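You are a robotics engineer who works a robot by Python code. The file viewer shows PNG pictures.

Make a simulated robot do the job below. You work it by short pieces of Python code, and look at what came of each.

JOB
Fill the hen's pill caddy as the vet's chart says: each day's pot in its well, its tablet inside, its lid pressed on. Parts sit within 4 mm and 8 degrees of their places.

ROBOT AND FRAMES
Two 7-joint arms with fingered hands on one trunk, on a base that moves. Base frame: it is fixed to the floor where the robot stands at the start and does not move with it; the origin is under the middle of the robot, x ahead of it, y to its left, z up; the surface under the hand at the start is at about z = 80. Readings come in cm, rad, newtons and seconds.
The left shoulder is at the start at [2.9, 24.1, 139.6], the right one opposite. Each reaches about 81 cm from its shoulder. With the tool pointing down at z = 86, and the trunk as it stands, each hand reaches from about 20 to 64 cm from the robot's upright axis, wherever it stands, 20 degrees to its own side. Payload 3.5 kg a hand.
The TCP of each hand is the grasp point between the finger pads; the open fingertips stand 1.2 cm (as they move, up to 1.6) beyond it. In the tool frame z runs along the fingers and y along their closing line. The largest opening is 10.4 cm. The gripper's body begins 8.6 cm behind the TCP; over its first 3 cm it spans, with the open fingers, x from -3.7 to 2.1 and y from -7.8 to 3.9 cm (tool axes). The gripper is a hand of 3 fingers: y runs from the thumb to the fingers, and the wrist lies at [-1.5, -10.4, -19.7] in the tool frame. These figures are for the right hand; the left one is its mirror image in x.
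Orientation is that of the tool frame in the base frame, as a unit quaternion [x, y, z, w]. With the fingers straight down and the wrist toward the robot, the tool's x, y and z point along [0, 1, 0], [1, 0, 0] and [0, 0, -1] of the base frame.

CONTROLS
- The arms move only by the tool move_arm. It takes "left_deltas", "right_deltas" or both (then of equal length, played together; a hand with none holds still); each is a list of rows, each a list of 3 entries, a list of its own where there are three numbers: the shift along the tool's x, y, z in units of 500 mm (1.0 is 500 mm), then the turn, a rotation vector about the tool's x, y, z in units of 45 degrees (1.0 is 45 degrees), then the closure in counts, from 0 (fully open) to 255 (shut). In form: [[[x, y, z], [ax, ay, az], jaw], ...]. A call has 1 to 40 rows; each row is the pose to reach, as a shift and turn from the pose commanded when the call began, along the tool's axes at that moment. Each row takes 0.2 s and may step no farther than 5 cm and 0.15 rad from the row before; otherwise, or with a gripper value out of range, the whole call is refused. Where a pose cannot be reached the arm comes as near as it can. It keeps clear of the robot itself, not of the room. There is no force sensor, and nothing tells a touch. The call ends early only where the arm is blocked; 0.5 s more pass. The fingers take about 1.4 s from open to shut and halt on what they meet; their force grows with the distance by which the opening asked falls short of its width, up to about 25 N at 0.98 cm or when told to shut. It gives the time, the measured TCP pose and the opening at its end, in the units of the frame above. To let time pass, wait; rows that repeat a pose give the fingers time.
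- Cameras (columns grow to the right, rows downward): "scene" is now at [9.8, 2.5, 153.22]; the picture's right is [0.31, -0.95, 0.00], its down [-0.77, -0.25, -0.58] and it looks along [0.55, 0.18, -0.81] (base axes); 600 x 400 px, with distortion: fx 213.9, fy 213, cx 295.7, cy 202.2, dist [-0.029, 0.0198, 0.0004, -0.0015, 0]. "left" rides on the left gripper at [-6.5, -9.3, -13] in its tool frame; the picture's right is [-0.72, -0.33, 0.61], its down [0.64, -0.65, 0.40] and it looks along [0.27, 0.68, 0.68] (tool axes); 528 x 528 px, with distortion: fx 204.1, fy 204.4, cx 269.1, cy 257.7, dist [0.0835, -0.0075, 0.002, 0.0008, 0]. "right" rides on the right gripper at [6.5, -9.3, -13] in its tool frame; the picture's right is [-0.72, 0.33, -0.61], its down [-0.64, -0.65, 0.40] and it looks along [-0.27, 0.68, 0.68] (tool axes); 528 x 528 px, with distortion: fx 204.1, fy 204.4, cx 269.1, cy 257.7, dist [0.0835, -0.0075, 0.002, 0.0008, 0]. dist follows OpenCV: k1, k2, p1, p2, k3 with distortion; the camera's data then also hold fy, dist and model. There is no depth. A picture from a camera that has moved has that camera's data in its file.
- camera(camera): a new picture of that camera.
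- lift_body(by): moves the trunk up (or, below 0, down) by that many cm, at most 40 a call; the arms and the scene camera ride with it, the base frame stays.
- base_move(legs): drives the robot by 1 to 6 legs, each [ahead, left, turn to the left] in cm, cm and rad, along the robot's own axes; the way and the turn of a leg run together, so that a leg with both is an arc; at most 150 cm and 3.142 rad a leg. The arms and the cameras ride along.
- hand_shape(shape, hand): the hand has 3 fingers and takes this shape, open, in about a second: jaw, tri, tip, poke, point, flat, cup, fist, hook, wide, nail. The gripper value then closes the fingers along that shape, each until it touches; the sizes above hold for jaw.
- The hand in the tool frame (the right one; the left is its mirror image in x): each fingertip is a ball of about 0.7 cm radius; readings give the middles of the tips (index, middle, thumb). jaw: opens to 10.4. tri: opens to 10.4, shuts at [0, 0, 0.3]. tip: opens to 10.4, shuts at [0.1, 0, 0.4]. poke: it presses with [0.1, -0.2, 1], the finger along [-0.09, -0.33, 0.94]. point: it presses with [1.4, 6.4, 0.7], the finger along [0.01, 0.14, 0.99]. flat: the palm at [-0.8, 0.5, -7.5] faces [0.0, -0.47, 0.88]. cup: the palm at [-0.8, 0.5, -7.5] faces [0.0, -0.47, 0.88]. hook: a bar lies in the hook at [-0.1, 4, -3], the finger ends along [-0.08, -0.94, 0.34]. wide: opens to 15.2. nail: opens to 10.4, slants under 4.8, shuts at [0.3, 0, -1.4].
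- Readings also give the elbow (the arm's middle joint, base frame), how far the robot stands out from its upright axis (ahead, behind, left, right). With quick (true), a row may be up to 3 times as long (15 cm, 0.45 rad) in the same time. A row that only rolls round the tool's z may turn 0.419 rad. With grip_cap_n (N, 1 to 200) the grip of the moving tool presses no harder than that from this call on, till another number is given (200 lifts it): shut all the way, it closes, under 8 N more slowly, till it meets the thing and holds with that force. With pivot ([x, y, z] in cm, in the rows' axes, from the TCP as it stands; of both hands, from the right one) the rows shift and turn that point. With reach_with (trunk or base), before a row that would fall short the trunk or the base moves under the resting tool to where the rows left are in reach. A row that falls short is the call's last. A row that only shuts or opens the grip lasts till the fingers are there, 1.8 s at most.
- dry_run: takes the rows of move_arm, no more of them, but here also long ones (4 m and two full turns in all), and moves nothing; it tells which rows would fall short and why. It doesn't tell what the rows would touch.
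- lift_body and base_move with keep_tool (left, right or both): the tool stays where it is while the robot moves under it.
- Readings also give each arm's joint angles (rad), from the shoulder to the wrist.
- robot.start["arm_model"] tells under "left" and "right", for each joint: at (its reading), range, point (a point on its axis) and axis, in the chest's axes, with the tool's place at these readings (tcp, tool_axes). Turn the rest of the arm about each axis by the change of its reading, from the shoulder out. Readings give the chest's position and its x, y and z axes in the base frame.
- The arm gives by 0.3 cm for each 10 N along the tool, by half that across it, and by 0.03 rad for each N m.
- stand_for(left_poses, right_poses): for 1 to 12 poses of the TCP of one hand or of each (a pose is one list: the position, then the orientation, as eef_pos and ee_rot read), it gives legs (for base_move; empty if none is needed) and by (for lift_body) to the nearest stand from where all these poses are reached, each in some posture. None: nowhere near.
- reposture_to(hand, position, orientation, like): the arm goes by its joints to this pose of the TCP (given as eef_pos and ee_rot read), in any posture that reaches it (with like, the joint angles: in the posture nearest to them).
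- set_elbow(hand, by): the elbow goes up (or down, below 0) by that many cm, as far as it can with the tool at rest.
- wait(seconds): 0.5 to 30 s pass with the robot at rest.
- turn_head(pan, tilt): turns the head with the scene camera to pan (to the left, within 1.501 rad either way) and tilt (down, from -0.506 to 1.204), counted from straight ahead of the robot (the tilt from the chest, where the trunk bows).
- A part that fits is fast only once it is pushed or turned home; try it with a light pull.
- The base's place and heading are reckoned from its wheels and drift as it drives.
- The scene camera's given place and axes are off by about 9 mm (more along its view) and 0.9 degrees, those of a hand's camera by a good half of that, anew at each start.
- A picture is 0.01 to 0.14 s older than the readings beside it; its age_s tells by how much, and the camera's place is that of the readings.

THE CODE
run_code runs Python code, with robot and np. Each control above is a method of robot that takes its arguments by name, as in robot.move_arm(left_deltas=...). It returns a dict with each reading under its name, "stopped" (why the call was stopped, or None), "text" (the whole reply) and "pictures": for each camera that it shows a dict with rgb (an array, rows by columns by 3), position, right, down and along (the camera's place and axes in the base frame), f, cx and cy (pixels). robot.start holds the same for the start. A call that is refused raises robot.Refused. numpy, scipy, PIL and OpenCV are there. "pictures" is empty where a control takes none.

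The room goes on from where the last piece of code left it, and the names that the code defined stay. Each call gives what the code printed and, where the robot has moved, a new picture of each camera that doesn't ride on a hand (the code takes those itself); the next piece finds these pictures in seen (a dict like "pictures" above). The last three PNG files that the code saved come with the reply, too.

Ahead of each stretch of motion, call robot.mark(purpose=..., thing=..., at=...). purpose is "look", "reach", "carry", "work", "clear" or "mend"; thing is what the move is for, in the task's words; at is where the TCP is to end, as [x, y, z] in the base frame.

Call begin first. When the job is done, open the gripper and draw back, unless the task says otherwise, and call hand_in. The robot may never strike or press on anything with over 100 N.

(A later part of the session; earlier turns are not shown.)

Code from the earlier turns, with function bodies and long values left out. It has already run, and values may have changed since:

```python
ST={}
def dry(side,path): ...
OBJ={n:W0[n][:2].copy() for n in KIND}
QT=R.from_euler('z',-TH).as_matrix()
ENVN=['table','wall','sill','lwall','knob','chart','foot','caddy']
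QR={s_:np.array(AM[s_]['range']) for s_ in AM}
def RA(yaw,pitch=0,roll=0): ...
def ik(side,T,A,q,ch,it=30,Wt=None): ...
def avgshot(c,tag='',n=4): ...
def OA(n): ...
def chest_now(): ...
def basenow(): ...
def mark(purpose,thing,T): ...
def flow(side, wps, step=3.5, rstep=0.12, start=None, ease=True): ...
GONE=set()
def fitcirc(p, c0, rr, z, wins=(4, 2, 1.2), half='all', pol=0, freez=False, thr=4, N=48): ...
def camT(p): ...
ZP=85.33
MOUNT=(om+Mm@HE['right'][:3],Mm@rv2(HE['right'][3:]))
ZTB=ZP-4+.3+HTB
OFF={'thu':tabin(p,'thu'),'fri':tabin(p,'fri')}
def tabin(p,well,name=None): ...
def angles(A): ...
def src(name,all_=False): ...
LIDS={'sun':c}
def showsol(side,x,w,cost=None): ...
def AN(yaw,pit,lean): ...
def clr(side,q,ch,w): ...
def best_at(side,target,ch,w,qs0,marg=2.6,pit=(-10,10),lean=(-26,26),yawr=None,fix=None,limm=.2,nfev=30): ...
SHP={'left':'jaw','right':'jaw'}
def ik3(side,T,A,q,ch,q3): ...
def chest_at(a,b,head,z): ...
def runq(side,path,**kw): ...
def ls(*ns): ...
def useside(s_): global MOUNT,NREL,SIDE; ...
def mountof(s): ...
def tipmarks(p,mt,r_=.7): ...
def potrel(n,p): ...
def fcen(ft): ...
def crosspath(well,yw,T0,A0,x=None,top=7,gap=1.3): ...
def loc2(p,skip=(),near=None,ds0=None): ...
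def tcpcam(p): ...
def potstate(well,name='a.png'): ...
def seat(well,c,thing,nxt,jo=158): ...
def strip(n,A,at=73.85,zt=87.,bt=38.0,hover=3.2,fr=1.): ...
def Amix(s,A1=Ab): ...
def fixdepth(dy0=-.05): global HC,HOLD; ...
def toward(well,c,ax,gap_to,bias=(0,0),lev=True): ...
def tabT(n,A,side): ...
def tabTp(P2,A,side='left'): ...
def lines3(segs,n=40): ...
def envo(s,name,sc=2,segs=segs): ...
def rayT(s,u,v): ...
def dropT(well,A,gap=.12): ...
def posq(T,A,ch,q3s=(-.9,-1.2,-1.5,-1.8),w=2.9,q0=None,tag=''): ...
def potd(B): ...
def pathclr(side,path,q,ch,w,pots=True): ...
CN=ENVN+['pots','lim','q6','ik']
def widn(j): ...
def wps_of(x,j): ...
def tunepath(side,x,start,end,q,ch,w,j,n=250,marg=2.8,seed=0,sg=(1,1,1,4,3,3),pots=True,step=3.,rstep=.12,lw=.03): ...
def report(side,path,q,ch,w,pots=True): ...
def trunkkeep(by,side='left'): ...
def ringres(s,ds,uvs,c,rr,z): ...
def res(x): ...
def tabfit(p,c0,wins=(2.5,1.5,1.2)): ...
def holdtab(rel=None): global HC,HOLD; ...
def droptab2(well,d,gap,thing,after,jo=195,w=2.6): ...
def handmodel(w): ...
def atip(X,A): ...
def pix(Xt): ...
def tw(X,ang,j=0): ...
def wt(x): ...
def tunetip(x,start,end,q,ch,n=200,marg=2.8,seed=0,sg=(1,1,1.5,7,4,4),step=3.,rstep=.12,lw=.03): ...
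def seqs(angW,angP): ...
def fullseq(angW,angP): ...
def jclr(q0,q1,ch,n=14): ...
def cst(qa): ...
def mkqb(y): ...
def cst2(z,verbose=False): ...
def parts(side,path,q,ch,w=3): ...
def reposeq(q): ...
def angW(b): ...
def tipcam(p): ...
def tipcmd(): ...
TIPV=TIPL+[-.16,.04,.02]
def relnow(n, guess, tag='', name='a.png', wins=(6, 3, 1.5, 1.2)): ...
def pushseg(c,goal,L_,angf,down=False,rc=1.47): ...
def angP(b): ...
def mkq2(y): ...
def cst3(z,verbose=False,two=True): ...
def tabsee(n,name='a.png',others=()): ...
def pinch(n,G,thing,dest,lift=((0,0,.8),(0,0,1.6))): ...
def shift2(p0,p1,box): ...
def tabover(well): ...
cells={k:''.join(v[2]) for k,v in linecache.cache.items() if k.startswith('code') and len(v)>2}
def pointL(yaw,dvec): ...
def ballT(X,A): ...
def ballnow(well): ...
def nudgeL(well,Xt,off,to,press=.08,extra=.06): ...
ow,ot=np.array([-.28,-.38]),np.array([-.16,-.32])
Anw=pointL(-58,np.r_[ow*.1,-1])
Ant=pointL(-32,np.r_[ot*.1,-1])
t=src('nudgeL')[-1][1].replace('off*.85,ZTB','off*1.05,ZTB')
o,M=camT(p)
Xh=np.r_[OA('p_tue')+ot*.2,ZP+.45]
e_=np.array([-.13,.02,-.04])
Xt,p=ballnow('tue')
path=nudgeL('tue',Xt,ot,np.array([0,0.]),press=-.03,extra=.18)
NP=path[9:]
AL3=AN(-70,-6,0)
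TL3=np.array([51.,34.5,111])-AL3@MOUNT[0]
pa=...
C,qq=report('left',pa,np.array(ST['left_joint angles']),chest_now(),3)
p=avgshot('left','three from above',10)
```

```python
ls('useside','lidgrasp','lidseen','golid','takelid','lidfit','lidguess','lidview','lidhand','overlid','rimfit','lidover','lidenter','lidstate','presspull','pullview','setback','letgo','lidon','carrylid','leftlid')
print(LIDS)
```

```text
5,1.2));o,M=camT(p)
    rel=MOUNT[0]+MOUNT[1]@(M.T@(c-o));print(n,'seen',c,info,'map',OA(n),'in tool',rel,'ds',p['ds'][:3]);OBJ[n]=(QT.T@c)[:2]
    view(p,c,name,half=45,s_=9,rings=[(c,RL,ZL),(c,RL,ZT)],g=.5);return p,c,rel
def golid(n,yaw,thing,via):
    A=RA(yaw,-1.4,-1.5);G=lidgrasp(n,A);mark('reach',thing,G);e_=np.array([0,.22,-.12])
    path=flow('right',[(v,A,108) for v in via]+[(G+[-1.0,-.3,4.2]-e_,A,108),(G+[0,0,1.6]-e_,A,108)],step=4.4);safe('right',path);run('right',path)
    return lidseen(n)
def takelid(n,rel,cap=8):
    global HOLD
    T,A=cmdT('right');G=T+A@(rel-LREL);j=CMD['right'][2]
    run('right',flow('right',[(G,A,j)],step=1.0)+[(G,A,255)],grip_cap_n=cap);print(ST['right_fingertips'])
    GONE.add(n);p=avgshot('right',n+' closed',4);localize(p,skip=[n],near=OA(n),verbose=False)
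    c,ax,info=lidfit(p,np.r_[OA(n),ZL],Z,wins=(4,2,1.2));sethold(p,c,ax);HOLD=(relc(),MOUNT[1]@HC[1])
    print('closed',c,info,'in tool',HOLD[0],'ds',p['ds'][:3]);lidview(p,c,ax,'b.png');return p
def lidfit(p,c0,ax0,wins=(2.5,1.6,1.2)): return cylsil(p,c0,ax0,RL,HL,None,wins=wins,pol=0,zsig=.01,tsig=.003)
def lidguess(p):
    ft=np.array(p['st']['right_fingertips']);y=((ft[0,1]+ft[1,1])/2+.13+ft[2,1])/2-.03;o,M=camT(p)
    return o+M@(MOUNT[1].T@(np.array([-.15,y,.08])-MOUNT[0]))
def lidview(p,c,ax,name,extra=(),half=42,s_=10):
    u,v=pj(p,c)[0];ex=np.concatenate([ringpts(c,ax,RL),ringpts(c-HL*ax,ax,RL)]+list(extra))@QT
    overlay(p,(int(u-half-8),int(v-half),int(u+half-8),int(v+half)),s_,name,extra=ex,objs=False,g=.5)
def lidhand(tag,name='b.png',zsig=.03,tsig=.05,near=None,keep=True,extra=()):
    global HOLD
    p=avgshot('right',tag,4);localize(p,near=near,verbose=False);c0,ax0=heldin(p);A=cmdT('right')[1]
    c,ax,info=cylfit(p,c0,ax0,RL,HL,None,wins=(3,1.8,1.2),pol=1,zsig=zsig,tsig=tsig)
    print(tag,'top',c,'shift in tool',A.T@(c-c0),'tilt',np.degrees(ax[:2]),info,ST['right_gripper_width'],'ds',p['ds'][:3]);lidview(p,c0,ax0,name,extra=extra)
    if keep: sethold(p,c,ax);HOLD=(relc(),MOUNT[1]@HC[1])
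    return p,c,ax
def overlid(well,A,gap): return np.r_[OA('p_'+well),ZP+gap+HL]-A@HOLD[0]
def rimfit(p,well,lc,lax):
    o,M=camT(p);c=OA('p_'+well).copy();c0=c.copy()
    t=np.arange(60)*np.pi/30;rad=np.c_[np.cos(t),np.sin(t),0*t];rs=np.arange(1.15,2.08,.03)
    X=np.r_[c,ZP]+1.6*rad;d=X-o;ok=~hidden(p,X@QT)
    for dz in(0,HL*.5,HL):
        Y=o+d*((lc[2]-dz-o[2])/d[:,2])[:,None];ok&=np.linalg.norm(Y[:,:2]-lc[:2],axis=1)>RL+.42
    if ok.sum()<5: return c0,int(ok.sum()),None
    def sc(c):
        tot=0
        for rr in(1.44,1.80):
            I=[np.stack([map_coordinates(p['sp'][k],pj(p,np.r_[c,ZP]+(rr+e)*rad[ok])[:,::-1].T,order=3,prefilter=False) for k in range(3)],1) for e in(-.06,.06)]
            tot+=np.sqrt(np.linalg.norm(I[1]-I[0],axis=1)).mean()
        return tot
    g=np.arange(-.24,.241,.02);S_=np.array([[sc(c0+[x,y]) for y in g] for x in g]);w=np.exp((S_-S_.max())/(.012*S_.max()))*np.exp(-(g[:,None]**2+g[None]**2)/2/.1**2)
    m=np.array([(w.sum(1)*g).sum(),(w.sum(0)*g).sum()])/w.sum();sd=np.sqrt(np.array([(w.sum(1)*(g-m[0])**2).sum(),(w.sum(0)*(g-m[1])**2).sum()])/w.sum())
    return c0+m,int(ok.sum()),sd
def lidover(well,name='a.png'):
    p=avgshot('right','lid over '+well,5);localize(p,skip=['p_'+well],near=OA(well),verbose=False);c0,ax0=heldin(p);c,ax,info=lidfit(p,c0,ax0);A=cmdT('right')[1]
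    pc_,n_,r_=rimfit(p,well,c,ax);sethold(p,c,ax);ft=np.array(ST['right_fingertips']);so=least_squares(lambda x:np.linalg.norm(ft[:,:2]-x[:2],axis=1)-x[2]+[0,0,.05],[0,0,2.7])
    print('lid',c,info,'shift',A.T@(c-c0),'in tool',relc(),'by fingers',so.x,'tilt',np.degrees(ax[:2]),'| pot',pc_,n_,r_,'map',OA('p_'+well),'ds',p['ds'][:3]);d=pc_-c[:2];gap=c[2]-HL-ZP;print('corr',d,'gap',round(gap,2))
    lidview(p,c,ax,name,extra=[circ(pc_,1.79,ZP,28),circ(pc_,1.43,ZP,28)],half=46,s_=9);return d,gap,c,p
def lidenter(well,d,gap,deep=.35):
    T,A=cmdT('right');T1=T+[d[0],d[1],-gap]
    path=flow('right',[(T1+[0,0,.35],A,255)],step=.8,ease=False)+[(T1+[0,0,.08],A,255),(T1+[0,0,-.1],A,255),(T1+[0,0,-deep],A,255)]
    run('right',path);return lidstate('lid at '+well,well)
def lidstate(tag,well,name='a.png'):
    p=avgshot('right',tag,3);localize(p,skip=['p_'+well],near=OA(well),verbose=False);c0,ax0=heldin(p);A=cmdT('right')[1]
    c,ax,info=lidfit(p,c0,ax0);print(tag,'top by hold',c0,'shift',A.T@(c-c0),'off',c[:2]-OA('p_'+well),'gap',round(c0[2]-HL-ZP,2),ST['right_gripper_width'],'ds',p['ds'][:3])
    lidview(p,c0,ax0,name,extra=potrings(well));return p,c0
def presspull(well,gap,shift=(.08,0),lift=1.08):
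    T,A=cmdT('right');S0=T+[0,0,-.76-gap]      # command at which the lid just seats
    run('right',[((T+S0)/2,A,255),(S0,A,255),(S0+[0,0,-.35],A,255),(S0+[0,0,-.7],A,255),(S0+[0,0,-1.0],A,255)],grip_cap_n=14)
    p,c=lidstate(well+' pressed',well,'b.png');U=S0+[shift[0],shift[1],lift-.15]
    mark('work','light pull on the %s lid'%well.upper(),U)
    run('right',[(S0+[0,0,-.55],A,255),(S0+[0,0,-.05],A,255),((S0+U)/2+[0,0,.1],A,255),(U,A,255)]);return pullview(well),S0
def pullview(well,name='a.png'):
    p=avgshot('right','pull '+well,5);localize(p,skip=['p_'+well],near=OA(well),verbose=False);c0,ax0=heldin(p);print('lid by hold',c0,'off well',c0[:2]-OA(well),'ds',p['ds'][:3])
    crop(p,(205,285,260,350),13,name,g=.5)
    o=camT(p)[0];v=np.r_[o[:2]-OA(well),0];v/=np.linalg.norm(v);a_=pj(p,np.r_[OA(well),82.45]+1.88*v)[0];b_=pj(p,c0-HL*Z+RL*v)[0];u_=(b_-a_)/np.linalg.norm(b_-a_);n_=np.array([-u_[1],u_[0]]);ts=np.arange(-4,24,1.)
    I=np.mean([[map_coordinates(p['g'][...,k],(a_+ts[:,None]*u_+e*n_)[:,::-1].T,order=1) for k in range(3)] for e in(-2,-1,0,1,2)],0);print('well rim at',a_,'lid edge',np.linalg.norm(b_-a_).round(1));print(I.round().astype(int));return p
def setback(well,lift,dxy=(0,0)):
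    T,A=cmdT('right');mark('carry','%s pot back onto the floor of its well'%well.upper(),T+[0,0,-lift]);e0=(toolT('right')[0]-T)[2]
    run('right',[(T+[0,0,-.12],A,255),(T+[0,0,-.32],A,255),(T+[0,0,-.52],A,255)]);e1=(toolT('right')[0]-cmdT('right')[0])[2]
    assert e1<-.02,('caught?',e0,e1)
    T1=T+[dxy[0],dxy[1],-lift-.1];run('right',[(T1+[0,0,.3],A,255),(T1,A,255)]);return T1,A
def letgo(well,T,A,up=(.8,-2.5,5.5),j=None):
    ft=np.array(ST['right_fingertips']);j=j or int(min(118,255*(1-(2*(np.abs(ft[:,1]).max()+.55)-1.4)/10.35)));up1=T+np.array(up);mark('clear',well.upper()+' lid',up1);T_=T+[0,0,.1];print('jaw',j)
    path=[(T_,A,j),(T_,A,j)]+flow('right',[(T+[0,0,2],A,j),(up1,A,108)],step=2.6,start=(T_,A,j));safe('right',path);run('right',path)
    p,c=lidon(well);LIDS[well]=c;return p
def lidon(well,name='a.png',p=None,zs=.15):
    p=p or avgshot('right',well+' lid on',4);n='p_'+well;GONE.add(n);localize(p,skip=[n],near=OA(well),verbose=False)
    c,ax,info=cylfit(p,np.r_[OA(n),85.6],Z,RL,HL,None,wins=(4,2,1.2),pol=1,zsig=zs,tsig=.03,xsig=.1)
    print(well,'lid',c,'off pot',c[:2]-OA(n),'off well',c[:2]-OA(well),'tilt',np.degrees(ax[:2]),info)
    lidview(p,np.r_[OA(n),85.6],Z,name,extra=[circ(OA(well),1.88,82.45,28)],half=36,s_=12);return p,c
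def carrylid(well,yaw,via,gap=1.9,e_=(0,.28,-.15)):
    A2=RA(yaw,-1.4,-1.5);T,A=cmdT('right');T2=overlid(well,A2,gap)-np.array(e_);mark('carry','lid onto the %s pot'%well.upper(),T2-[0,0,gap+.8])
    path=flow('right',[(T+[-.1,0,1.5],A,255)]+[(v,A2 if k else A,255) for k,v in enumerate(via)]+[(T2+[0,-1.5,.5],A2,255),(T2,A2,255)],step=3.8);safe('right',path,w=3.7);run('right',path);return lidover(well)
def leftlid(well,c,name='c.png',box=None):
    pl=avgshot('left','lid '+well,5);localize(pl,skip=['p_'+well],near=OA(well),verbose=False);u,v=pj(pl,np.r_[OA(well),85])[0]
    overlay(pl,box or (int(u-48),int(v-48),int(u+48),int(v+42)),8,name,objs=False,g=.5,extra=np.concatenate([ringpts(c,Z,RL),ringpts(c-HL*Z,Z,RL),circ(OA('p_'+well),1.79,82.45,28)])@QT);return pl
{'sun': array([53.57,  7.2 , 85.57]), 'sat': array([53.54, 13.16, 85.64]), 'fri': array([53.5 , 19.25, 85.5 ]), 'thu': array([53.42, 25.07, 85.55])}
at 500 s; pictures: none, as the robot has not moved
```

```python
ls('RA','AN','yawed','angles','flow','run','runq','dry','safe','safeq','evalpath','report','pathclr','parts','tunepath','best_at','search','showsol','jeval','repose','trunk','trunkkeep','here','sweep','armgap','leg','chest_at','chest_now','basenow')
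```

```text
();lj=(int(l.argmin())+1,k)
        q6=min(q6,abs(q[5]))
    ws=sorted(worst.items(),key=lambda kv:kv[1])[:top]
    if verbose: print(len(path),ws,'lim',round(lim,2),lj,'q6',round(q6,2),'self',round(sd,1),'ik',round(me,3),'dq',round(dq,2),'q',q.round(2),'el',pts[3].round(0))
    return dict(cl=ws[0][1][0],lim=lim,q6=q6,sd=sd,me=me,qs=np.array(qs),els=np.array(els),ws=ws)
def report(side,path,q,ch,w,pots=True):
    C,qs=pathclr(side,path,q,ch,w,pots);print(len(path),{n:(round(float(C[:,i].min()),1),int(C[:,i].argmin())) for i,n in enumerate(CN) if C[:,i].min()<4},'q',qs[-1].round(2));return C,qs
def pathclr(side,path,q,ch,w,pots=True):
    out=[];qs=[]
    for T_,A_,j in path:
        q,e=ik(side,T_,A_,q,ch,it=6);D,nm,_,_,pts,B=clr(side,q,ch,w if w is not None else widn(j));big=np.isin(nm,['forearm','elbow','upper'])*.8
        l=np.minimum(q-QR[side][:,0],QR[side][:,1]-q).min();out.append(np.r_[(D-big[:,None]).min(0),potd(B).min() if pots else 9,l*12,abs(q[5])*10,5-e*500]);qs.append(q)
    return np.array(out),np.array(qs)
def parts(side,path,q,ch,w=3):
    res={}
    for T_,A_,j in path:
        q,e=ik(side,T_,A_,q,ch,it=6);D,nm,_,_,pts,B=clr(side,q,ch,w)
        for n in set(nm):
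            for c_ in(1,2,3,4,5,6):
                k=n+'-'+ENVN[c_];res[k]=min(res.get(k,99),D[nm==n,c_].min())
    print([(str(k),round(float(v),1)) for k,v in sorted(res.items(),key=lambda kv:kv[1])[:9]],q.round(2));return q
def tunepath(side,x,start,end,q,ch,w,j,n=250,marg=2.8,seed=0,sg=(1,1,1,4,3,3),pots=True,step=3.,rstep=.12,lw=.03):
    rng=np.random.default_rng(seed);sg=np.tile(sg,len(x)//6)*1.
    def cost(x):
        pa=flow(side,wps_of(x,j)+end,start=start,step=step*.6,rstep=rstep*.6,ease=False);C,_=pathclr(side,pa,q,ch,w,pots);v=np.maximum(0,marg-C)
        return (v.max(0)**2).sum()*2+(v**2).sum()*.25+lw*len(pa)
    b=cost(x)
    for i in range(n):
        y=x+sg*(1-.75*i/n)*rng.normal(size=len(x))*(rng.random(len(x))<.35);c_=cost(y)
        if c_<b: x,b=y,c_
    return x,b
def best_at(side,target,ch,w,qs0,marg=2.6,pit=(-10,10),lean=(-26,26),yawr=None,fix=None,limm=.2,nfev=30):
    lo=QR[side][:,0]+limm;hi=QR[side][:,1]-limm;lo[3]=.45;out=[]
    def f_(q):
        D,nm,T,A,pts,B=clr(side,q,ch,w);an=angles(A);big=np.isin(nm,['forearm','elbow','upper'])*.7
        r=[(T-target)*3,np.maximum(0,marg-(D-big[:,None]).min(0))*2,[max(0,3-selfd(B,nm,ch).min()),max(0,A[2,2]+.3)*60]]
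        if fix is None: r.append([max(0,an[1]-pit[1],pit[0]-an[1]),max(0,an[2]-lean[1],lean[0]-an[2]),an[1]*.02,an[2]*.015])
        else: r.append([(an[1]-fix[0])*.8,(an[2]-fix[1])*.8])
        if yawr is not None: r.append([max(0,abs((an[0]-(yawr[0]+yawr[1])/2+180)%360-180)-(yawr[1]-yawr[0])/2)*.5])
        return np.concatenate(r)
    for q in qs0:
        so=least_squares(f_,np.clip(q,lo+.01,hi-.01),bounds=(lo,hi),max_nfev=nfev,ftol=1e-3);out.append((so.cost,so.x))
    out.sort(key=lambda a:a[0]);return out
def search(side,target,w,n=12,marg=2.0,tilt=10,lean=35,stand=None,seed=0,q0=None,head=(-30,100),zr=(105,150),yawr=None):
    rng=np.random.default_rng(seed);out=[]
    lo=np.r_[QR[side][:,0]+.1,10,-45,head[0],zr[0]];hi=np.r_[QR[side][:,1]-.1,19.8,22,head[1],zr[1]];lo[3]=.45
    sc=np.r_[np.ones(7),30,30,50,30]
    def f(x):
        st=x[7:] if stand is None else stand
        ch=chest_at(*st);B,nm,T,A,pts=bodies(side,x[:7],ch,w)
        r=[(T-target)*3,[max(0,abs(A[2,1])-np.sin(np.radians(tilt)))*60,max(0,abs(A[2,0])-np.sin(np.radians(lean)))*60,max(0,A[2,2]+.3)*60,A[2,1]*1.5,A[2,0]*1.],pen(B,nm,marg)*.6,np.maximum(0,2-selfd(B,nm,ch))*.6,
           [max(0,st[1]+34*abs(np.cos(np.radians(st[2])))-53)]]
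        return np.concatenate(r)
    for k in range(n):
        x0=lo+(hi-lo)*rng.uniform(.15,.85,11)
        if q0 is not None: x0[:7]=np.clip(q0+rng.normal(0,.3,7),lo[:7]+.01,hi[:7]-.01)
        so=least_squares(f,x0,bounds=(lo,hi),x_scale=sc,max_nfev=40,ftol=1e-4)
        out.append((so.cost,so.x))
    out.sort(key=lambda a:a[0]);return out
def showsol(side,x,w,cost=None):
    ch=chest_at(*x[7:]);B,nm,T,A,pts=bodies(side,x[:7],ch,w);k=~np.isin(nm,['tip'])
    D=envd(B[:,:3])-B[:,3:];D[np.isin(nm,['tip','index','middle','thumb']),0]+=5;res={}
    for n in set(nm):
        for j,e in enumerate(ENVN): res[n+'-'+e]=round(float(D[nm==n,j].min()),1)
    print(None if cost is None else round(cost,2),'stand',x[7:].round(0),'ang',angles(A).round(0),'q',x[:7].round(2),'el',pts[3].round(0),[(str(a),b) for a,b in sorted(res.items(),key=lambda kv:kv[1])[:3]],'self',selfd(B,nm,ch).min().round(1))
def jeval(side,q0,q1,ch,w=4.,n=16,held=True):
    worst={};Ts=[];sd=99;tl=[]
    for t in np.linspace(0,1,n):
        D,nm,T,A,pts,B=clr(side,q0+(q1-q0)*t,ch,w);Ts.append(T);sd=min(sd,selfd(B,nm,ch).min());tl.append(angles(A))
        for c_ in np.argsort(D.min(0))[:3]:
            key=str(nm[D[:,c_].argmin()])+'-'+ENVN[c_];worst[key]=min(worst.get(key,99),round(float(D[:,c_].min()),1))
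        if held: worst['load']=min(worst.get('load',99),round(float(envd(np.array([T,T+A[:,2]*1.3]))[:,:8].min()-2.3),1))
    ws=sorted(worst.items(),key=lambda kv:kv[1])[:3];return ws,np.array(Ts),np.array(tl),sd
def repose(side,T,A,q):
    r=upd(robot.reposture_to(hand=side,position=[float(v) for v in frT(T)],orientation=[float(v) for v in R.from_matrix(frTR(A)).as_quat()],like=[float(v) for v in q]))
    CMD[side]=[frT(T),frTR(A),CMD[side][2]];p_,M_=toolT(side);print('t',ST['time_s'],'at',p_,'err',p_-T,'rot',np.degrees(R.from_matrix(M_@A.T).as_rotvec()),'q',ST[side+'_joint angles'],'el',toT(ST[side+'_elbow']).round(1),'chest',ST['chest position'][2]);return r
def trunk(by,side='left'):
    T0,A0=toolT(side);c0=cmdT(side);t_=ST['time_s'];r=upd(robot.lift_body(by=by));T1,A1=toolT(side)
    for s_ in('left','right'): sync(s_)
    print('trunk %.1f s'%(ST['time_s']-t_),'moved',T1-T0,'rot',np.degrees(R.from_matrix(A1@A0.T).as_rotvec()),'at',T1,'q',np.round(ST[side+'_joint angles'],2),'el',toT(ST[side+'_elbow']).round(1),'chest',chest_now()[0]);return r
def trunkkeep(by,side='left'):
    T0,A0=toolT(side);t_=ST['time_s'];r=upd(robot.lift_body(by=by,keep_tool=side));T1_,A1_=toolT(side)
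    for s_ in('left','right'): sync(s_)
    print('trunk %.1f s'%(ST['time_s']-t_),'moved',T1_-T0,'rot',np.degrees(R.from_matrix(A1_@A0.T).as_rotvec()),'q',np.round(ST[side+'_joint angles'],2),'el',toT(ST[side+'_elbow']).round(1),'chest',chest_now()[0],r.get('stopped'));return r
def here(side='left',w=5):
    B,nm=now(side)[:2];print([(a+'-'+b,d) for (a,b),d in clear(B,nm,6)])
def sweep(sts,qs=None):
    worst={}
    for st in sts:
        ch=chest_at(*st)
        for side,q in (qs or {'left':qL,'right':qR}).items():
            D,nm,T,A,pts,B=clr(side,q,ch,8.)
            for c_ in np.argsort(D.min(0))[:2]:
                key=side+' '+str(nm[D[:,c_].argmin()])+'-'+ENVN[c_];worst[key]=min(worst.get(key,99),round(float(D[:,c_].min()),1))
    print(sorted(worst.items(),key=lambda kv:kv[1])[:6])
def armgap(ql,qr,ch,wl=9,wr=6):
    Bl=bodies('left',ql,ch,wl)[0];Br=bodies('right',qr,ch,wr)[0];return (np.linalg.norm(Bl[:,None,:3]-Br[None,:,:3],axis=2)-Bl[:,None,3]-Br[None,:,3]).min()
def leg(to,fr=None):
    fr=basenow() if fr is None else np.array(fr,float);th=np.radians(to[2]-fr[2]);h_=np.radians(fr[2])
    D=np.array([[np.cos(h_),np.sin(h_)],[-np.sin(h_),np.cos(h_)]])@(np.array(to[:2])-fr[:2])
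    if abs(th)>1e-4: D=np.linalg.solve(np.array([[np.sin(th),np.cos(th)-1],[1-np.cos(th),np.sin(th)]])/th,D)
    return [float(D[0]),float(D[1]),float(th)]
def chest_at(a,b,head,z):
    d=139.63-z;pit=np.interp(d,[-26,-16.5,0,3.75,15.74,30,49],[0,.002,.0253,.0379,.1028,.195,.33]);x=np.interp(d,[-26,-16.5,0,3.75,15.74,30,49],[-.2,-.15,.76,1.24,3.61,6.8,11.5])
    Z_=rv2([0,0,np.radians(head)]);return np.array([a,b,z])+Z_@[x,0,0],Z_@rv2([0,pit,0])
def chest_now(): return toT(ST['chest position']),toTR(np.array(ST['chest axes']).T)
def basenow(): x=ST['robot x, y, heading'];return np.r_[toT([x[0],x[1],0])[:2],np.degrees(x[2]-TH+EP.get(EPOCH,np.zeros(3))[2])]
at 500 s; pictures: none, as the robot has not moved
```

```python
ls('useside','lidgrasp','lidseen','RA','AN','yawed','angles','flow','run','runq','dry','safe','safeq','evalpath','ik','ik3','clr','bodies','envd','potd','widn','wps_of')
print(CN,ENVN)
```

```text
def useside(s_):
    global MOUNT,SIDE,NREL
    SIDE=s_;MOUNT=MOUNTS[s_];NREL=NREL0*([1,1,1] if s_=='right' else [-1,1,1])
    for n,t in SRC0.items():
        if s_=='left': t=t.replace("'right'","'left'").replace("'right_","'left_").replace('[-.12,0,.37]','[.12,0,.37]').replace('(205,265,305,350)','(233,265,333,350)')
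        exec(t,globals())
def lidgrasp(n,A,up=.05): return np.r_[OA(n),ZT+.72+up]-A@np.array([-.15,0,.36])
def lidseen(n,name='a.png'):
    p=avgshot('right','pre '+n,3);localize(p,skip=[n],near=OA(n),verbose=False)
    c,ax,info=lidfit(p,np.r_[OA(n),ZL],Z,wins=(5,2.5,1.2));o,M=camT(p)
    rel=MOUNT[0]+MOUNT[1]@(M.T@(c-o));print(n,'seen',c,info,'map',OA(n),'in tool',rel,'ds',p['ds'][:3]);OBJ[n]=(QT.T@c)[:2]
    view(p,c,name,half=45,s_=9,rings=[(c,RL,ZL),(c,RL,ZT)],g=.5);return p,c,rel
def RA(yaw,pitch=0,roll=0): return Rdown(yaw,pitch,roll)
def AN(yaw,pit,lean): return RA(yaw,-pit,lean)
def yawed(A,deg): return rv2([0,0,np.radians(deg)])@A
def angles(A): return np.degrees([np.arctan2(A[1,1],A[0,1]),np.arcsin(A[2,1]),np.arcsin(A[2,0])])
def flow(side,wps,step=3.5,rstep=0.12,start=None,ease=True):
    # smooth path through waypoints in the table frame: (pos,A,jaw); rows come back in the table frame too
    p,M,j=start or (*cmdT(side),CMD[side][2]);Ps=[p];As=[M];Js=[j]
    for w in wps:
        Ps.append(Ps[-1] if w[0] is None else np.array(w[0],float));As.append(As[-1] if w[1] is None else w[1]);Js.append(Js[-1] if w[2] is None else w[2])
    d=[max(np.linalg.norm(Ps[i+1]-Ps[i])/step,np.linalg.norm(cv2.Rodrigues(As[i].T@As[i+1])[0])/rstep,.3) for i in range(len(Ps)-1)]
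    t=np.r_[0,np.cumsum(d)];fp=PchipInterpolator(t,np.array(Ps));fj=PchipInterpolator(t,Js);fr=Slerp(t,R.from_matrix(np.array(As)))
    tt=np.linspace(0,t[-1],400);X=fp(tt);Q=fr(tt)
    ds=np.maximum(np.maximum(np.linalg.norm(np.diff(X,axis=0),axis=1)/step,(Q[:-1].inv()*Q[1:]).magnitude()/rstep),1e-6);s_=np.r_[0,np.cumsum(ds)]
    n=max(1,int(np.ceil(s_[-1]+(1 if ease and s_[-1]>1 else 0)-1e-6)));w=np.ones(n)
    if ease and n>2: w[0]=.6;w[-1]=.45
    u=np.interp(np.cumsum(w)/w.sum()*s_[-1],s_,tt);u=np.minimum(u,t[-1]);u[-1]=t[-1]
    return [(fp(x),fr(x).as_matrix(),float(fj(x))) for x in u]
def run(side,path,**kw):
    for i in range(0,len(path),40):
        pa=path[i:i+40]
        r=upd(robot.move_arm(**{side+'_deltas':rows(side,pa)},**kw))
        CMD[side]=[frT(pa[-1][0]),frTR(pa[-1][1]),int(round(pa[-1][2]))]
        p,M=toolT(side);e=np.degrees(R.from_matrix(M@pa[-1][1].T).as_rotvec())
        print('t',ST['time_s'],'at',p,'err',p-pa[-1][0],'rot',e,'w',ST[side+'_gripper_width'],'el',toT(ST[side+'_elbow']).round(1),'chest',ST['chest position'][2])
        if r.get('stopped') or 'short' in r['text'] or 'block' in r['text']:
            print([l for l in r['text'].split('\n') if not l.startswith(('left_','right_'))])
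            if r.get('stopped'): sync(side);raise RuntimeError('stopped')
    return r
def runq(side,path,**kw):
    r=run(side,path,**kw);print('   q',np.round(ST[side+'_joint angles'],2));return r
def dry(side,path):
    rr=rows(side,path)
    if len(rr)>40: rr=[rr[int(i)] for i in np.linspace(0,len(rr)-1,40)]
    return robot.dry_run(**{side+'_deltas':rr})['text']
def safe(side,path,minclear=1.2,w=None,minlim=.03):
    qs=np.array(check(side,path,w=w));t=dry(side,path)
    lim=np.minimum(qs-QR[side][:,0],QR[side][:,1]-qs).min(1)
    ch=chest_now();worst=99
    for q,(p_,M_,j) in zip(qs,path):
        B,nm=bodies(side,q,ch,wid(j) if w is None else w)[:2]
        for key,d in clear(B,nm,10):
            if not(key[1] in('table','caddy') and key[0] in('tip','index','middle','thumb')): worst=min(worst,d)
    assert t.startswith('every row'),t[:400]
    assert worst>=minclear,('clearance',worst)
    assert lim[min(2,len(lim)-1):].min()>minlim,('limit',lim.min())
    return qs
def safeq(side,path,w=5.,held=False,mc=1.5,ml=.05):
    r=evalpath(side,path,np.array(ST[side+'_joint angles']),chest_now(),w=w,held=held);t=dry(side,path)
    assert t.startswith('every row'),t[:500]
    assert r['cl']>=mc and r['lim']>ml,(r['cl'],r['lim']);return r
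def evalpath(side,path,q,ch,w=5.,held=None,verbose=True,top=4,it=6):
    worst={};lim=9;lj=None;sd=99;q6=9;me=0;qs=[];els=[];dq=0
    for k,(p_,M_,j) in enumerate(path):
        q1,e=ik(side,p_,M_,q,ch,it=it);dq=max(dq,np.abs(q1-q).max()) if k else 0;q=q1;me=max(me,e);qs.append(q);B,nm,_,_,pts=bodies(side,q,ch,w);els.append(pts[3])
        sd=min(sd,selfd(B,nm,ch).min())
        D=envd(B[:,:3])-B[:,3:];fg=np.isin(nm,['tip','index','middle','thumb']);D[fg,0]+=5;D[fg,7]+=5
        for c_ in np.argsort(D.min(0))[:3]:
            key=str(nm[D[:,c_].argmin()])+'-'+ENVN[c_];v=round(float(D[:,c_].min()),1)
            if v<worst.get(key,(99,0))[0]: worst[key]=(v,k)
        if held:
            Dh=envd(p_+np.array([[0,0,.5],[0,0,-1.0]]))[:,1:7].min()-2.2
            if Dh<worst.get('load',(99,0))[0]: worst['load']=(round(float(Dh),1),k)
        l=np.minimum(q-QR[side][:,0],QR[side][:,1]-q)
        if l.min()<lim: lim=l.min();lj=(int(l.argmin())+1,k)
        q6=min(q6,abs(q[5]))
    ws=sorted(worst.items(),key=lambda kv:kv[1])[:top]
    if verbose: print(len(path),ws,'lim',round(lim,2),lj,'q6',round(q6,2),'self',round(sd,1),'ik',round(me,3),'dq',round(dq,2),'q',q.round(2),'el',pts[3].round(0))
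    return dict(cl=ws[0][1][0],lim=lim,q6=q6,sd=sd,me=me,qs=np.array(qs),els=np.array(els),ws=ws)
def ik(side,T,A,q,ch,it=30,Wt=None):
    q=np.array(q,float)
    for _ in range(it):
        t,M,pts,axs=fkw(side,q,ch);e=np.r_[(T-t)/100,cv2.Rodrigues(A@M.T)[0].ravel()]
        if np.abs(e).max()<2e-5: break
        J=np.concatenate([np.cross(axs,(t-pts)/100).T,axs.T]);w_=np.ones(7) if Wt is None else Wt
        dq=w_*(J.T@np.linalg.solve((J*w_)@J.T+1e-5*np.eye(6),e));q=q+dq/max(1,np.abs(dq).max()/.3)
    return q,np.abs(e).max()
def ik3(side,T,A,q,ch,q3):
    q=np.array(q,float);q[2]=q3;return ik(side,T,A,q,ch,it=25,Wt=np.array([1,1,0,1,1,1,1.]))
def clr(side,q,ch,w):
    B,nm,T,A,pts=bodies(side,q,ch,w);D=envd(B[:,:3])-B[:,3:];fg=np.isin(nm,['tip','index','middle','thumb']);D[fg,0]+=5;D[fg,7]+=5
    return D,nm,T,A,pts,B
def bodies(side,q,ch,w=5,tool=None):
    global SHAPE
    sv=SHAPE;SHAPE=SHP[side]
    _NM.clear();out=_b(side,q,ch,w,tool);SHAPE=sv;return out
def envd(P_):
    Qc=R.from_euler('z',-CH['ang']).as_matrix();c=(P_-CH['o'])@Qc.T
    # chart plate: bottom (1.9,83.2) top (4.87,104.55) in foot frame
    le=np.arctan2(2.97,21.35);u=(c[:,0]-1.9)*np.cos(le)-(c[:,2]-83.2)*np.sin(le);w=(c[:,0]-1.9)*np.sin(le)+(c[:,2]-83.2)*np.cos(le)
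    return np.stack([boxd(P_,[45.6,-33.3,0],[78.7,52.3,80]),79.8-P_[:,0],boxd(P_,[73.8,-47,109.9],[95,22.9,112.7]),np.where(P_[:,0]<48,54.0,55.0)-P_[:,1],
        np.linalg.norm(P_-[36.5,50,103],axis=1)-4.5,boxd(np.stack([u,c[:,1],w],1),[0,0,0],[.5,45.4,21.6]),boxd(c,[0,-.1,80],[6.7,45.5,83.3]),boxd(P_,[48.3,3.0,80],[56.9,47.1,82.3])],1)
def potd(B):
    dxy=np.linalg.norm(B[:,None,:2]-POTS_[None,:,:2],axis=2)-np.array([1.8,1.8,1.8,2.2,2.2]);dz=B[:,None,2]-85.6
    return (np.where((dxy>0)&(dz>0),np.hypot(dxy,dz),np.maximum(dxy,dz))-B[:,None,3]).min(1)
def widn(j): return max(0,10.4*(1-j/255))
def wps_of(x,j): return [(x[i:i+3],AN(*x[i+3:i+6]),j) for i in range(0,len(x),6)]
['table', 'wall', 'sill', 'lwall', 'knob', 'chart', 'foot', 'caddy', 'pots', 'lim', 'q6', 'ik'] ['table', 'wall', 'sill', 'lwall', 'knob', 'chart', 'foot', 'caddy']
at 500 s; pictures: none, as the robot has not moved
```

```python
ls('coarse','bundle','localize','loc2','avgshot','view','overlay','crop','camT','mark','sync','upd')
print({k:np.round(OA(k),2) for k in OBJ if k not in GONE})
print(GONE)
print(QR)
```

```text
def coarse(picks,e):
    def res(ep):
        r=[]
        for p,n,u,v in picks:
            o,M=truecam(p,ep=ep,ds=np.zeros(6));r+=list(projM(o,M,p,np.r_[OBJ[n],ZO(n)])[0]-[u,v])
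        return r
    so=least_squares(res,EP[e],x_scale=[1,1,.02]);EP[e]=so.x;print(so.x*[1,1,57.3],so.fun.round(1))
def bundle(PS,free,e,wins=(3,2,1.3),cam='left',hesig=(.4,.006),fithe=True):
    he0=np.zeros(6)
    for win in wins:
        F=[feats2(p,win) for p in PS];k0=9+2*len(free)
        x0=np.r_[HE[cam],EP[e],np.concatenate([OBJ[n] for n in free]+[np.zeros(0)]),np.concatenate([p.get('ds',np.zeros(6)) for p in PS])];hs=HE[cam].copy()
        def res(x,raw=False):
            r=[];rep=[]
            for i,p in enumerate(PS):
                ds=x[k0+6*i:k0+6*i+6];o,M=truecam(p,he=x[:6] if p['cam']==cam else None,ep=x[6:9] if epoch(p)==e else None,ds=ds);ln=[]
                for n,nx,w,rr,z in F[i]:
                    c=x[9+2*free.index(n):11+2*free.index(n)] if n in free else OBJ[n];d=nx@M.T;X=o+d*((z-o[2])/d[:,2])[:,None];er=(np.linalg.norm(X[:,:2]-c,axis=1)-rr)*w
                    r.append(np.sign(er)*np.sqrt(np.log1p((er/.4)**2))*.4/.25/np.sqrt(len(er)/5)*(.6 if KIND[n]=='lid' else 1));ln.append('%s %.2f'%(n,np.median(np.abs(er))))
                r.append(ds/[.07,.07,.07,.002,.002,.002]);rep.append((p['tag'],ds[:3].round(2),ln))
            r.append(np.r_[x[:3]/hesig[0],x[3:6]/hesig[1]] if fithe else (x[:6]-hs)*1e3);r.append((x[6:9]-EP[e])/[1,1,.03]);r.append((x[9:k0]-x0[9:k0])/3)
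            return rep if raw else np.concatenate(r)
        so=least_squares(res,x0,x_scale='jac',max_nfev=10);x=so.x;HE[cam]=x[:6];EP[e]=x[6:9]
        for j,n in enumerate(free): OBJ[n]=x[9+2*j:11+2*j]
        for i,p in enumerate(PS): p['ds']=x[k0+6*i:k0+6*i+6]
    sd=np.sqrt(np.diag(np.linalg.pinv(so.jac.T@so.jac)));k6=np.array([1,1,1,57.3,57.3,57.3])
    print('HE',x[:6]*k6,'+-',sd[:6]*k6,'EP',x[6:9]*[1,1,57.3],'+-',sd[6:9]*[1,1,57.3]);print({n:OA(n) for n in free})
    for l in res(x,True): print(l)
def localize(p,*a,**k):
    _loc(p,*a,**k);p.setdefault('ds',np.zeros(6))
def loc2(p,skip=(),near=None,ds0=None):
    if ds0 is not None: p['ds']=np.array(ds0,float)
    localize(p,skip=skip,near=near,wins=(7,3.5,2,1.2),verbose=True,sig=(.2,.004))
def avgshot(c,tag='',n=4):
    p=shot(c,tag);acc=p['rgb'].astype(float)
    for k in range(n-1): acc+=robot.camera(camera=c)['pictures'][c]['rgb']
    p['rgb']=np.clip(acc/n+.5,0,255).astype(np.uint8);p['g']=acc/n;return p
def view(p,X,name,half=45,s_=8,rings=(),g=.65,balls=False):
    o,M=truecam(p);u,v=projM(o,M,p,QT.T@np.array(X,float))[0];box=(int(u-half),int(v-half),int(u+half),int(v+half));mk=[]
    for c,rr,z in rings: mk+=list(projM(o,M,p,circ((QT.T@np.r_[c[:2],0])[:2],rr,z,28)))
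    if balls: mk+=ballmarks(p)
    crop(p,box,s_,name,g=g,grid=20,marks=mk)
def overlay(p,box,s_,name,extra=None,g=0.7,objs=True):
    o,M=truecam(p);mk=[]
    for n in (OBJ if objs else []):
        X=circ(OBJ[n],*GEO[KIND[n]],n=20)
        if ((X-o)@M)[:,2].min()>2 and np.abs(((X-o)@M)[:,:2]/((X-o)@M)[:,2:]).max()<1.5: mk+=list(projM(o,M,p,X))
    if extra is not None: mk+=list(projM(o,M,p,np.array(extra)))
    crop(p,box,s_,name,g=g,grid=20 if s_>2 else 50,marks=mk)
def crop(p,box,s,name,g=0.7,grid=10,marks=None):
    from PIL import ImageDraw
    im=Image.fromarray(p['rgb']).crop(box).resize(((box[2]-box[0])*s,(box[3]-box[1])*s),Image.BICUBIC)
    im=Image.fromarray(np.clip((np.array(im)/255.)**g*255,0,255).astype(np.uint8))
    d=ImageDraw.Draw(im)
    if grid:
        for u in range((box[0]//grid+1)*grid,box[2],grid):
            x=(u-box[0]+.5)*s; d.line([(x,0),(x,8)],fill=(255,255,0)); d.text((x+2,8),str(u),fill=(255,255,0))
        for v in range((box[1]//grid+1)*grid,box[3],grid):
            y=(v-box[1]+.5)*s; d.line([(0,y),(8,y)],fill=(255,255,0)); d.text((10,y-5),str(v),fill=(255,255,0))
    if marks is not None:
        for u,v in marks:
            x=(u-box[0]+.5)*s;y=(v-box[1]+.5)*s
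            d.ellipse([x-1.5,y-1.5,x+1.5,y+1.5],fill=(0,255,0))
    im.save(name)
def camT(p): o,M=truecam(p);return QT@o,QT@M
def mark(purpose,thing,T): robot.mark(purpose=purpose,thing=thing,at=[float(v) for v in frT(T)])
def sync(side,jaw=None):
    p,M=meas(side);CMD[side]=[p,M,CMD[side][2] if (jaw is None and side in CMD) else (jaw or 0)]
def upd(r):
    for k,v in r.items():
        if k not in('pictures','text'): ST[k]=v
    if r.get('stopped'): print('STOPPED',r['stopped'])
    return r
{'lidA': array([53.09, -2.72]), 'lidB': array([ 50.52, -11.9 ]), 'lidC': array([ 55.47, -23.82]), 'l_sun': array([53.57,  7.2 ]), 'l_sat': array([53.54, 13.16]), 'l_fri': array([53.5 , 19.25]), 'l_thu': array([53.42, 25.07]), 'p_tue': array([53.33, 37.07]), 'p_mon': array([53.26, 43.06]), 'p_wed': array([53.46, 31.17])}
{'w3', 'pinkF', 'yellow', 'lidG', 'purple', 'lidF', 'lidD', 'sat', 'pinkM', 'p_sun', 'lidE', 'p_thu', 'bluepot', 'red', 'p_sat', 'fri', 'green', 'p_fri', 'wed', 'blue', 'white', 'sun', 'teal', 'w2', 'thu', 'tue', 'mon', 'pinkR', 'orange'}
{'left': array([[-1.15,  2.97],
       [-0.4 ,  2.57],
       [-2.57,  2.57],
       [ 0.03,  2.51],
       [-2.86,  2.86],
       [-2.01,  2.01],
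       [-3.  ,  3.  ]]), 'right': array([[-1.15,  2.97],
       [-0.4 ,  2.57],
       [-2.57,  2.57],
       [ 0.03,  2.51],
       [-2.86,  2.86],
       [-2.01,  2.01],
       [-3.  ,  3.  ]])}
at 500 s; pictures: none, as the robot has not moved
```

```python
import time
t0=time.time()
print(angles(RA(10,-1.4,-1.5)), basenow(), chest_now()[0])
SHP_sv=dict(SHP);SHP['left']='jaw'
rng=np.random.default_rng(0)
qs0=[np.array(ST['left_joint angles'])]+[QR['left'][:,0]+(QR['left'][:,1]-QR['left'][:,0])*rng.uniform(.2,.8,7) for _ in range(7)]
bn=basenow()
for z in (135,145,155):
    ch=chest_at(*bn,z)
    for n in ('p_mon','p_wed'):
        out=best_at('left',np.r_[OA(n),85.6],ch,5.,qs0,fix=(1.4,1.5),yawr=(-48,48),marg=2.2,limm=.12,nfev=25)
        for c_,q in out[:2]:
            print(z,n,end=' ');showsol('left',np.r_[q,bn,z],5.,c_)
    print(time.time()-t0)
SHP.update(SHP_sv)
```

```text
[10.   1.4 -1.5] [ 19.33   9.59 -52.24] [ 19.81   9.05 144.98]
135 p_mon 0.0 stand [ 19.  10. -52. 135.] ang [48.  1.  1.] q [ 2.72  1.76  1.79  2.13 -0.09 -1.4  -2.88] el [ 61.  42. 127.] [('tip-caddy', 2.3), ('index-caddy', 3.5), ('middle-caddy', 3.5)] self 18.1
135 p_mon 4.59 stand [ 19.  10. -52. 135.] ang [49.  0.  2.] q [ 0.56 -0.25  2.45  2.13  0.26 -1.06 -0.79] el [ 44.   8. 108.] [('tip-caddy', 2.2), ('index-caddy', 3.4), ('middle-caddy', 3.5)] self 0.3
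135 p_wed 0.0 stand [ 19.  10. -52. 135.] ang [-48.   1.   2.] q [-1.02  1.38 -0.77  2.03  1.92  1.03 -0.71] el [ 60.  44. 129.] [('tip-caddy', 2.3), ('index-caddy', 3.5), ('middle-caddy', 3.5)] self 15.6
135 p_wed 0.0 stand [ 19.  10. -52. 135.] ang [-48.   1.   1.] q [ 0.02  1.43 -1.92  2.03  1.99  1.2  -0.63] el [ 63.  41. 128.] [('tip-caddy', 2.3), ('index-caddy', 3.5), ('middle-caddy', 3.5)] self 15.6
4.708601951599121
145 p_mon 3.18 stand [ 19.  10. -52. 145.] ang [49.  1. -1.] q [ 2.85  2.03  1.71  1.71 -0.09 -1.24 -2.88] el [ 57.  42. 130.] [('tip-caddy', 2.3), ('index-caddy', 3.5), ('middle-caddy', 3.5)] self 17.7
145 p_mon 4.85 stand [ 19.  10. -52. 145.] ang [-20.  -1.   2.] q [-0.51  1.12 -1.4   1.48  2.11  1.11 -0.17] el [ 56.  44. 131.] [('wrist-knob', 1.2), ('wrist-lwall', 2.2), ('tip-caddy', 2.3)] self 17.8
145 p_wed 0.0 stand [ 19.  10. -52. 145.] ang [-32.   1.   1.] q [-1.03  0.2   0.25  1.68 -0.15 -0.05  0.64] el [ 30.  45. 128.] [('tip-caddy', 2.3), ('elbow-lwall', 2.9), ('upper-lwall', 3.4)] self 7.4
145 p_wed 0.0 stand [ 19.  10. -52. 145.] ang [-48.   1.   1.] q [-0.44  1.14 -1.28  1.62  1.92  0.93 -0.61] el [ 57.  43. 131.] [('tip-caddy', 2.3), ('index-caddy', 3.5), ('middle-caddy', 3.5)] self 18.0
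10.118284225463867
155 p_mon 0.0 stand [ 19.  10. -52. 155.] ang [23.  1.  2.] q [ 0.18 -0.08  2.45  1.07  0.85 -0.75 -1.75] el [ 41.  20. 125.] [('tip-caddy', 2.3), ('tip-foot', 3.3), ('index-chart', 3.4)] self 3.0
155 p_mon 0.0 stand [ 19.  10. -52. 155.] ang [11.  1.  1.] q [ 0.08 -0.09  2.32  1.01  0.9  -0.83 -1.83] el [ 39.  22. 125.] [('wrist-knob', 2.2), ('tip-caddy', 2.3), ('flange-knob', 3.0)] self 3.0
155 p_wed 0.0 stand [ 19.  10. -52. 155.] ang [-48.   1.   1.] q [-0.32  0.79 -1.28  1.03  1.69  0.79 -0.34] el [ 51.  40. 133.] [('tip-caddy', 2.3), ('index-caddy', 3.5), ('middle-caddy', 3.5)] self 14.6
155 p_wed 0.0 stand [ 19.  10. -52. 155.] ang [-42.   1.   2.] q [-0.38  0.77 -1.17  1.06  1.74  0.77 -0.38] el [ 50.  41. 133.] [('tip-caddy', 2.3), ('index-caddy', 3.5), ('middle-caddy', 3.5)] self 14.4
15.504287004470825
at 500 s; pictures: none, as the robot has not moved
```

```python
SHP['left']='jaw'
qn=np.array(ST['left_joint angles'])
for z in (138,145,152):
  ch=chest_at(*bn,z)
  for n in ('p_mon','p_tue'):
    q=qn.copy()
    for yaw in (-50,-40,-30,-20,-10,0,10):
        A=AN(yaw,1.4,1.5);best=None
        q,e=ik('left',np.r_[OA(n),85.6],A,q,ch)
        for q3 in np.arange(-2.3,-.2,.3):
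            qq,e=ik3('left',np.r_[OA(n),85.6],A,q,ch,q3)
            if e>1e-3: continue
            D,nm,T_,A_,pts,B=clr('left',qq,ch,6.);l=np.minimum(qq-QR['left'][:,0],QR['left'][:,1]-qq).min();k=~np.isin(nm,['tip','index','middle','thumb'])
            d=D[k].min();i,j=np.unravel_index(D[k].argmin(),D[k].shape);sc_=min(d,l*12)
            if best is None or sc_>best[0]: best=(round(sc_,1),str(nm[k][i]),ENVN[j],round(l,2),qq.round(2),pts[3].round(0))
        print(z,n,yaw,best)
SHP.update(SHP_sv)
print([k for k in cells][-5:],len(cells))
ls('_b')
```

```text
138 p_mon -50 (np.float64(-3.0), 'wrist', 'lwall', np.float64(0.05), array([-1.1 ,  1.23, -0.8 ,  1.57,  1.53,  1.03, -0.3 ]), array([ 56.,  47., 131.]))
138 p_mon -40 (np.float64(-1.7), 'wrist', 'lwall', np.float64(0.71), array([-0.4 ,  1.29, -1.7 ,  1.63,  1.87,  1.3 , -0.24]), array([ 59.,  43., 128.]))
138 p_mon -30 (np.float64(-0.1), 'wrist', 'lwall', np.float64(0.52), array([-0.64,  1.28, -1.4 ,  1.68,  1.95,  1.27, -0.23]), array([ 58.,  44., 129.]))
138 p_mon -20 (np.float64(-0.2), 'wrist', 'knob', np.float64(0.53), array([-0.62,  1.27, -1.4 ,  1.74,  2.09,  1.3 , -0.19]), array([ 58.,  44., 128.]))
138 p_mon -10 (np.float64(-0.6), 'wrist', 'knob', np.float64(0.27), array([ 0.13,  1.2 , -2.3 ,  1.79,  2.39,  1.52,  0.03]), array([ 61.,  39., 125.]))
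138 p_mon 0 (np.float64(-0.2), 'wrist', 'knob', np.float64(0.27), array([ 0.16,  1.19, -2.3 ,  1.84,  2.52,  1.53,  0.11]), array([ 62.,  39., 125.]))
138 p_mon 10 (np.float64(1.3), 'wrist', 'knob', np.float64(0.14), array([-1.01,  1.18, -0.8 ,  1.89,  2.42,  1.25, -0.19]), array([ 55.,  47., 129.]))
138 p_tue -50 (np.float64(3.0), 'wrist', 'lwall', np.float64(0.36), array([-0.79,  1.33, -1.1 ,  1.76,  1.76,  1.06, -0.49]), array([ 59.,  44., 130.]))
138 p_tue -40 (np.float64(2.9), 'wrist', 'knob', np.float64(0.27), array([ 0.21,  1.27, -2.3 ,  1.81,  2.06,  1.39, -0.35]), array([ 62.,  39., 127.]))
138 p_tue -30 (np.float64(2.0), 'wrist', 'knob', np.float64(0.27), array([ 0.22,  1.24, -2.3 ,  1.85,  2.2 ,  1.45, -0.29]), array([ 62.,  39., 126.]))
138 p_tue -20 (np.float64(2.0), 'wrist', 'knob', np.float64(0.27), array([ 0.24,  1.22, -2.3 ,  1.9 ,  2.33,  1.5 , -0.21]), array([ 62.,  38., 125.]))
138 p_tue -10 (np.float64(3.1), 'wrist', 'knob', np.float64(0.42), array([-0.73,  1.25, -1.1 ,  1.94,  2.29,  1.29, -0.39]), array([ 58.,  45., 128.]))
138 p_tue 0 (np.float64(5.0), 'wrist', 'knob', np.float64(0.43), array([-0.7 ,  1.23, -1.1 ,  1.98,  2.43,  1.35, -0.34]), array([ 57.,  45., 128.]))
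138 p_tue 10 (np.float64(3.5), 'elbow', 'lwall', np.float64(0.29), array([-0.66,  1.22, -1.1 ,  2.02,  2.57,  1.4 , -0.28]), array([ 57.,  44., 127.]))
145 p_mon -50 (np.float64(-3.0), 'wrist', 'lwall', np.float64(0.12), array([-1.03,  0.9 , -0.5 ,  1.26,  1.11,  0.73, -0.11]), array([ 48.,  49., 133.]))
145 p_mon -40 (np.float64(-1.7), 'wrist', 'lwall', np.float64(0.61), array([-0.54,  1.09, -1.4 ,  1.32,  1.79,  1.1 , -0.19]), array([ 55.,  45., 131.]))
145 p_mon -30 (np.float64(-0.2), 'wrist', 'lwall', np.float64(0.42), array([-0.73,  1.05, -1.1 ,  1.38,  1.83,  1.03, -0.21]), array([ 53.,  46., 131.]))
145 p_mon -20 (np.float64(-0.2), 'wrist', 'knob', np.float64(0.63), array([-0.52,  1.08, -1.4 ,  1.44,  2.09,  1.16, -0.15]), array([ 55.,  44., 130.]))
145 p_mon -10 (np.float64(-0.3), 'wrist', 'knob', np.float64(0.27), array([ 0.1 ,  0.99, -2.3 ,  1.5 ,  2.52,  1.43,  0.13]), array([ 59.,  37., 126.]))
145 p_mon 0 (np.float64(-0.1), 'wrist', 'knob', np.float64(0.21), array([ 0.14,  0.98, -2.3 ,  1.55,  2.65,  1.43,  0.2 ]), array([ 59.,  37., 126.]))
145 p_mon 10 (np.float64(1.2), 'elbow', 'lwall', np.float64(0.3), array([-0.85,  0.97, -0.8 ,  1.6 ,  2.39,  1.08, -0.26]), array([ 51.,  47., 131.]))
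145 p_tue -50 (np.float64(3.0), 'wrist', 'lwall', np.float64(0.57), array([-0.03,  1.12, -2.  ,  1.47,  1.94,  1.2 , -0.34]), array([ 59.,  40., 129.]))
145 p_tue -40 (np.float64(2.9), 'wrist', 'knob', np.float64(0.57), array([-0.02,  1.1 , -2.  ,  1.51,  2.08,  1.25, -0.3 ]), array([ 59.,  40., 129.]))
145 p_tue -30 (np.float64(2.2), 'wrist', 'knob', np.float64(0.27), array([ 0.19,  1.02, -2.3 ,  1.56,  2.32,  1.39, -0.17]), array([ 60.,  37., 127.]))
145 p_tue -20 (np.float64(2.1), 'wrist', 'knob', np.float64(0.27), array([ 0.21,  1.  , -2.3 ,  1.6 ,  2.46,  1.43, -0.1 ]), array([ 60.,  36., 127.]))
145 p_tue -10 (np.float64(3.1), 'wrist', 'knob', np.float64(0.53), array([-0.62,  1.05, -1.1 ,  1.65,  2.28,  1.14, -0.4 ]), array([ 54.,  45., 130.]))
145 p_tue 0 (np.float64(4.5), 'wrist', 'knob', np.float64(0.37), array([-0.38,  1.07, -1.4 ,  1.68,  2.49,  1.28, -0.26]), array([ 56.,  43., 129.]))
145 p_tue 10 (np.float64(3.6), 'elbow', 'lwall', np.float64(0.3), array([-0.56,  1.02, -1.1 ,  1.72,  2.56,  1.25, -0.32]), array([ 54.,  44., 129.]))
152 p_mon -50 (np.float64(-2.8), 'wrist', 'lwall', np.float64(0.42), array([-0.73,  0.65, -0.5 ,  0.78,  0.67,  0.74,  0.21]), array([ 44.,  45., 132.]))
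152 p_mon -40 (np.float64(-1.7), 'wrist', 'lwall', np.float64(0.27), array([-0.07,  0.75, -2.3 ,  0.87,  2.24,  1.27,  0.13]), array([ 52.,  37., 129.]))
152 p_mon -30 (np.float64(-0.3), 'wrist', 'knob', np.float64(0.45), array([-0.7 ,  0.74, -0.8 ,  0.95,  1.45,  0.78, -0.04]), array([ 46.,  45., 133.]))
152 p_mon -20 (np.float64(-0.2), 'wrist', 'knob', np.float64(0.54), array([-0.14,  0.81, -2.  ,  1.03,  2.33,  1.2 ,  0.11]), array([ 53.,  39., 130.]))
152 p_mon -10 (np.float64(-0.1), 'wrist', 'knob', np.float64(0.24), array([ 0.03,  0.75, -2.3 ,  1.1 ,  2.63,  1.27,  0.25]), array([ 54.,  35., 128.]))
152 p_mon 0 (np.float64(0.0), 'wrist', 'knob', np.float64(0.11), array([ 0.07,  0.76, -2.3 ,  1.16,  2.76,  1.26,  0.3 ]), array([ 54.,  35., 129.]))
152 p_mon 10 (np.float64(1.6), 'wrist', 'knob', np.float64(0.35), array([-0.8 ,  0.63, -0.5 ,  1.22,  2.15,  0.77, -0.37]), array([ 43.,  46., 133.]))
152 p_tue -50 (np.float64(3.0), 'wrist', 'lwall', np.float64(0.87), array([-0.21,  0.9 , -1.7 ,  1.06,  1.8 ,  1.02, -0.2 ]), array([ 54.,  40., 132.]))
152 p_tue -40 (np.float64(2.9), 'wrist', 'knob', np.float64(0.27), array([ 0.09,  0.8 , -2.3 ,  1.12,  2.28,  1.26, -0.06]), array([ 56.,  35., 129.]))
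152 p_tue -30 (np.float64(2.6), 'wrist', 'knob', np.float64(0.27), array([ 0.11,  0.79, -2.3 ,  1.17,  2.42,  1.28, -0.02]), array([ 56.,  34., 129.]))
152 p_tue -20 (np.float64(2.4), 'wrist', 'knob', np.float64(0.27), array([ 0.14,  0.78, -2.3 ,  1.23,  2.56,  1.3 ,  0.04]), array([ 56.,  34., 129.]))
152 p_tue -10 (np.float64(3.2), 'wrist', 'knob', np.float64(0.49), array([-0.66,  0.75, -0.8 ,  1.27,  2.08,  0.85, -0.43]), array([ 47.,  45., 132.]))
152 p_tue 0 (np.float64(4.9), 'wrist', 'knob', np.float64(0.5), array([-0.49,  0.82, -1.1 ,  1.32,  2.36,  1.03, -0.32]), array([ 50.,  43., 132.]))
152 p_tue 10 (np.float64(4.6), 'elbow', 'lwall', np.float64(0.45), array([-0.62,  0.73, -0.8 ,  1.35,  2.41,  0.99, -0.44]), array([ 47.,  44., 132.]))
['code297', 'code298', 'code299', 'code300', 'code301'] 302
## _b list index out of range
at 500 s; pictures: none, as the robot has not moved
```

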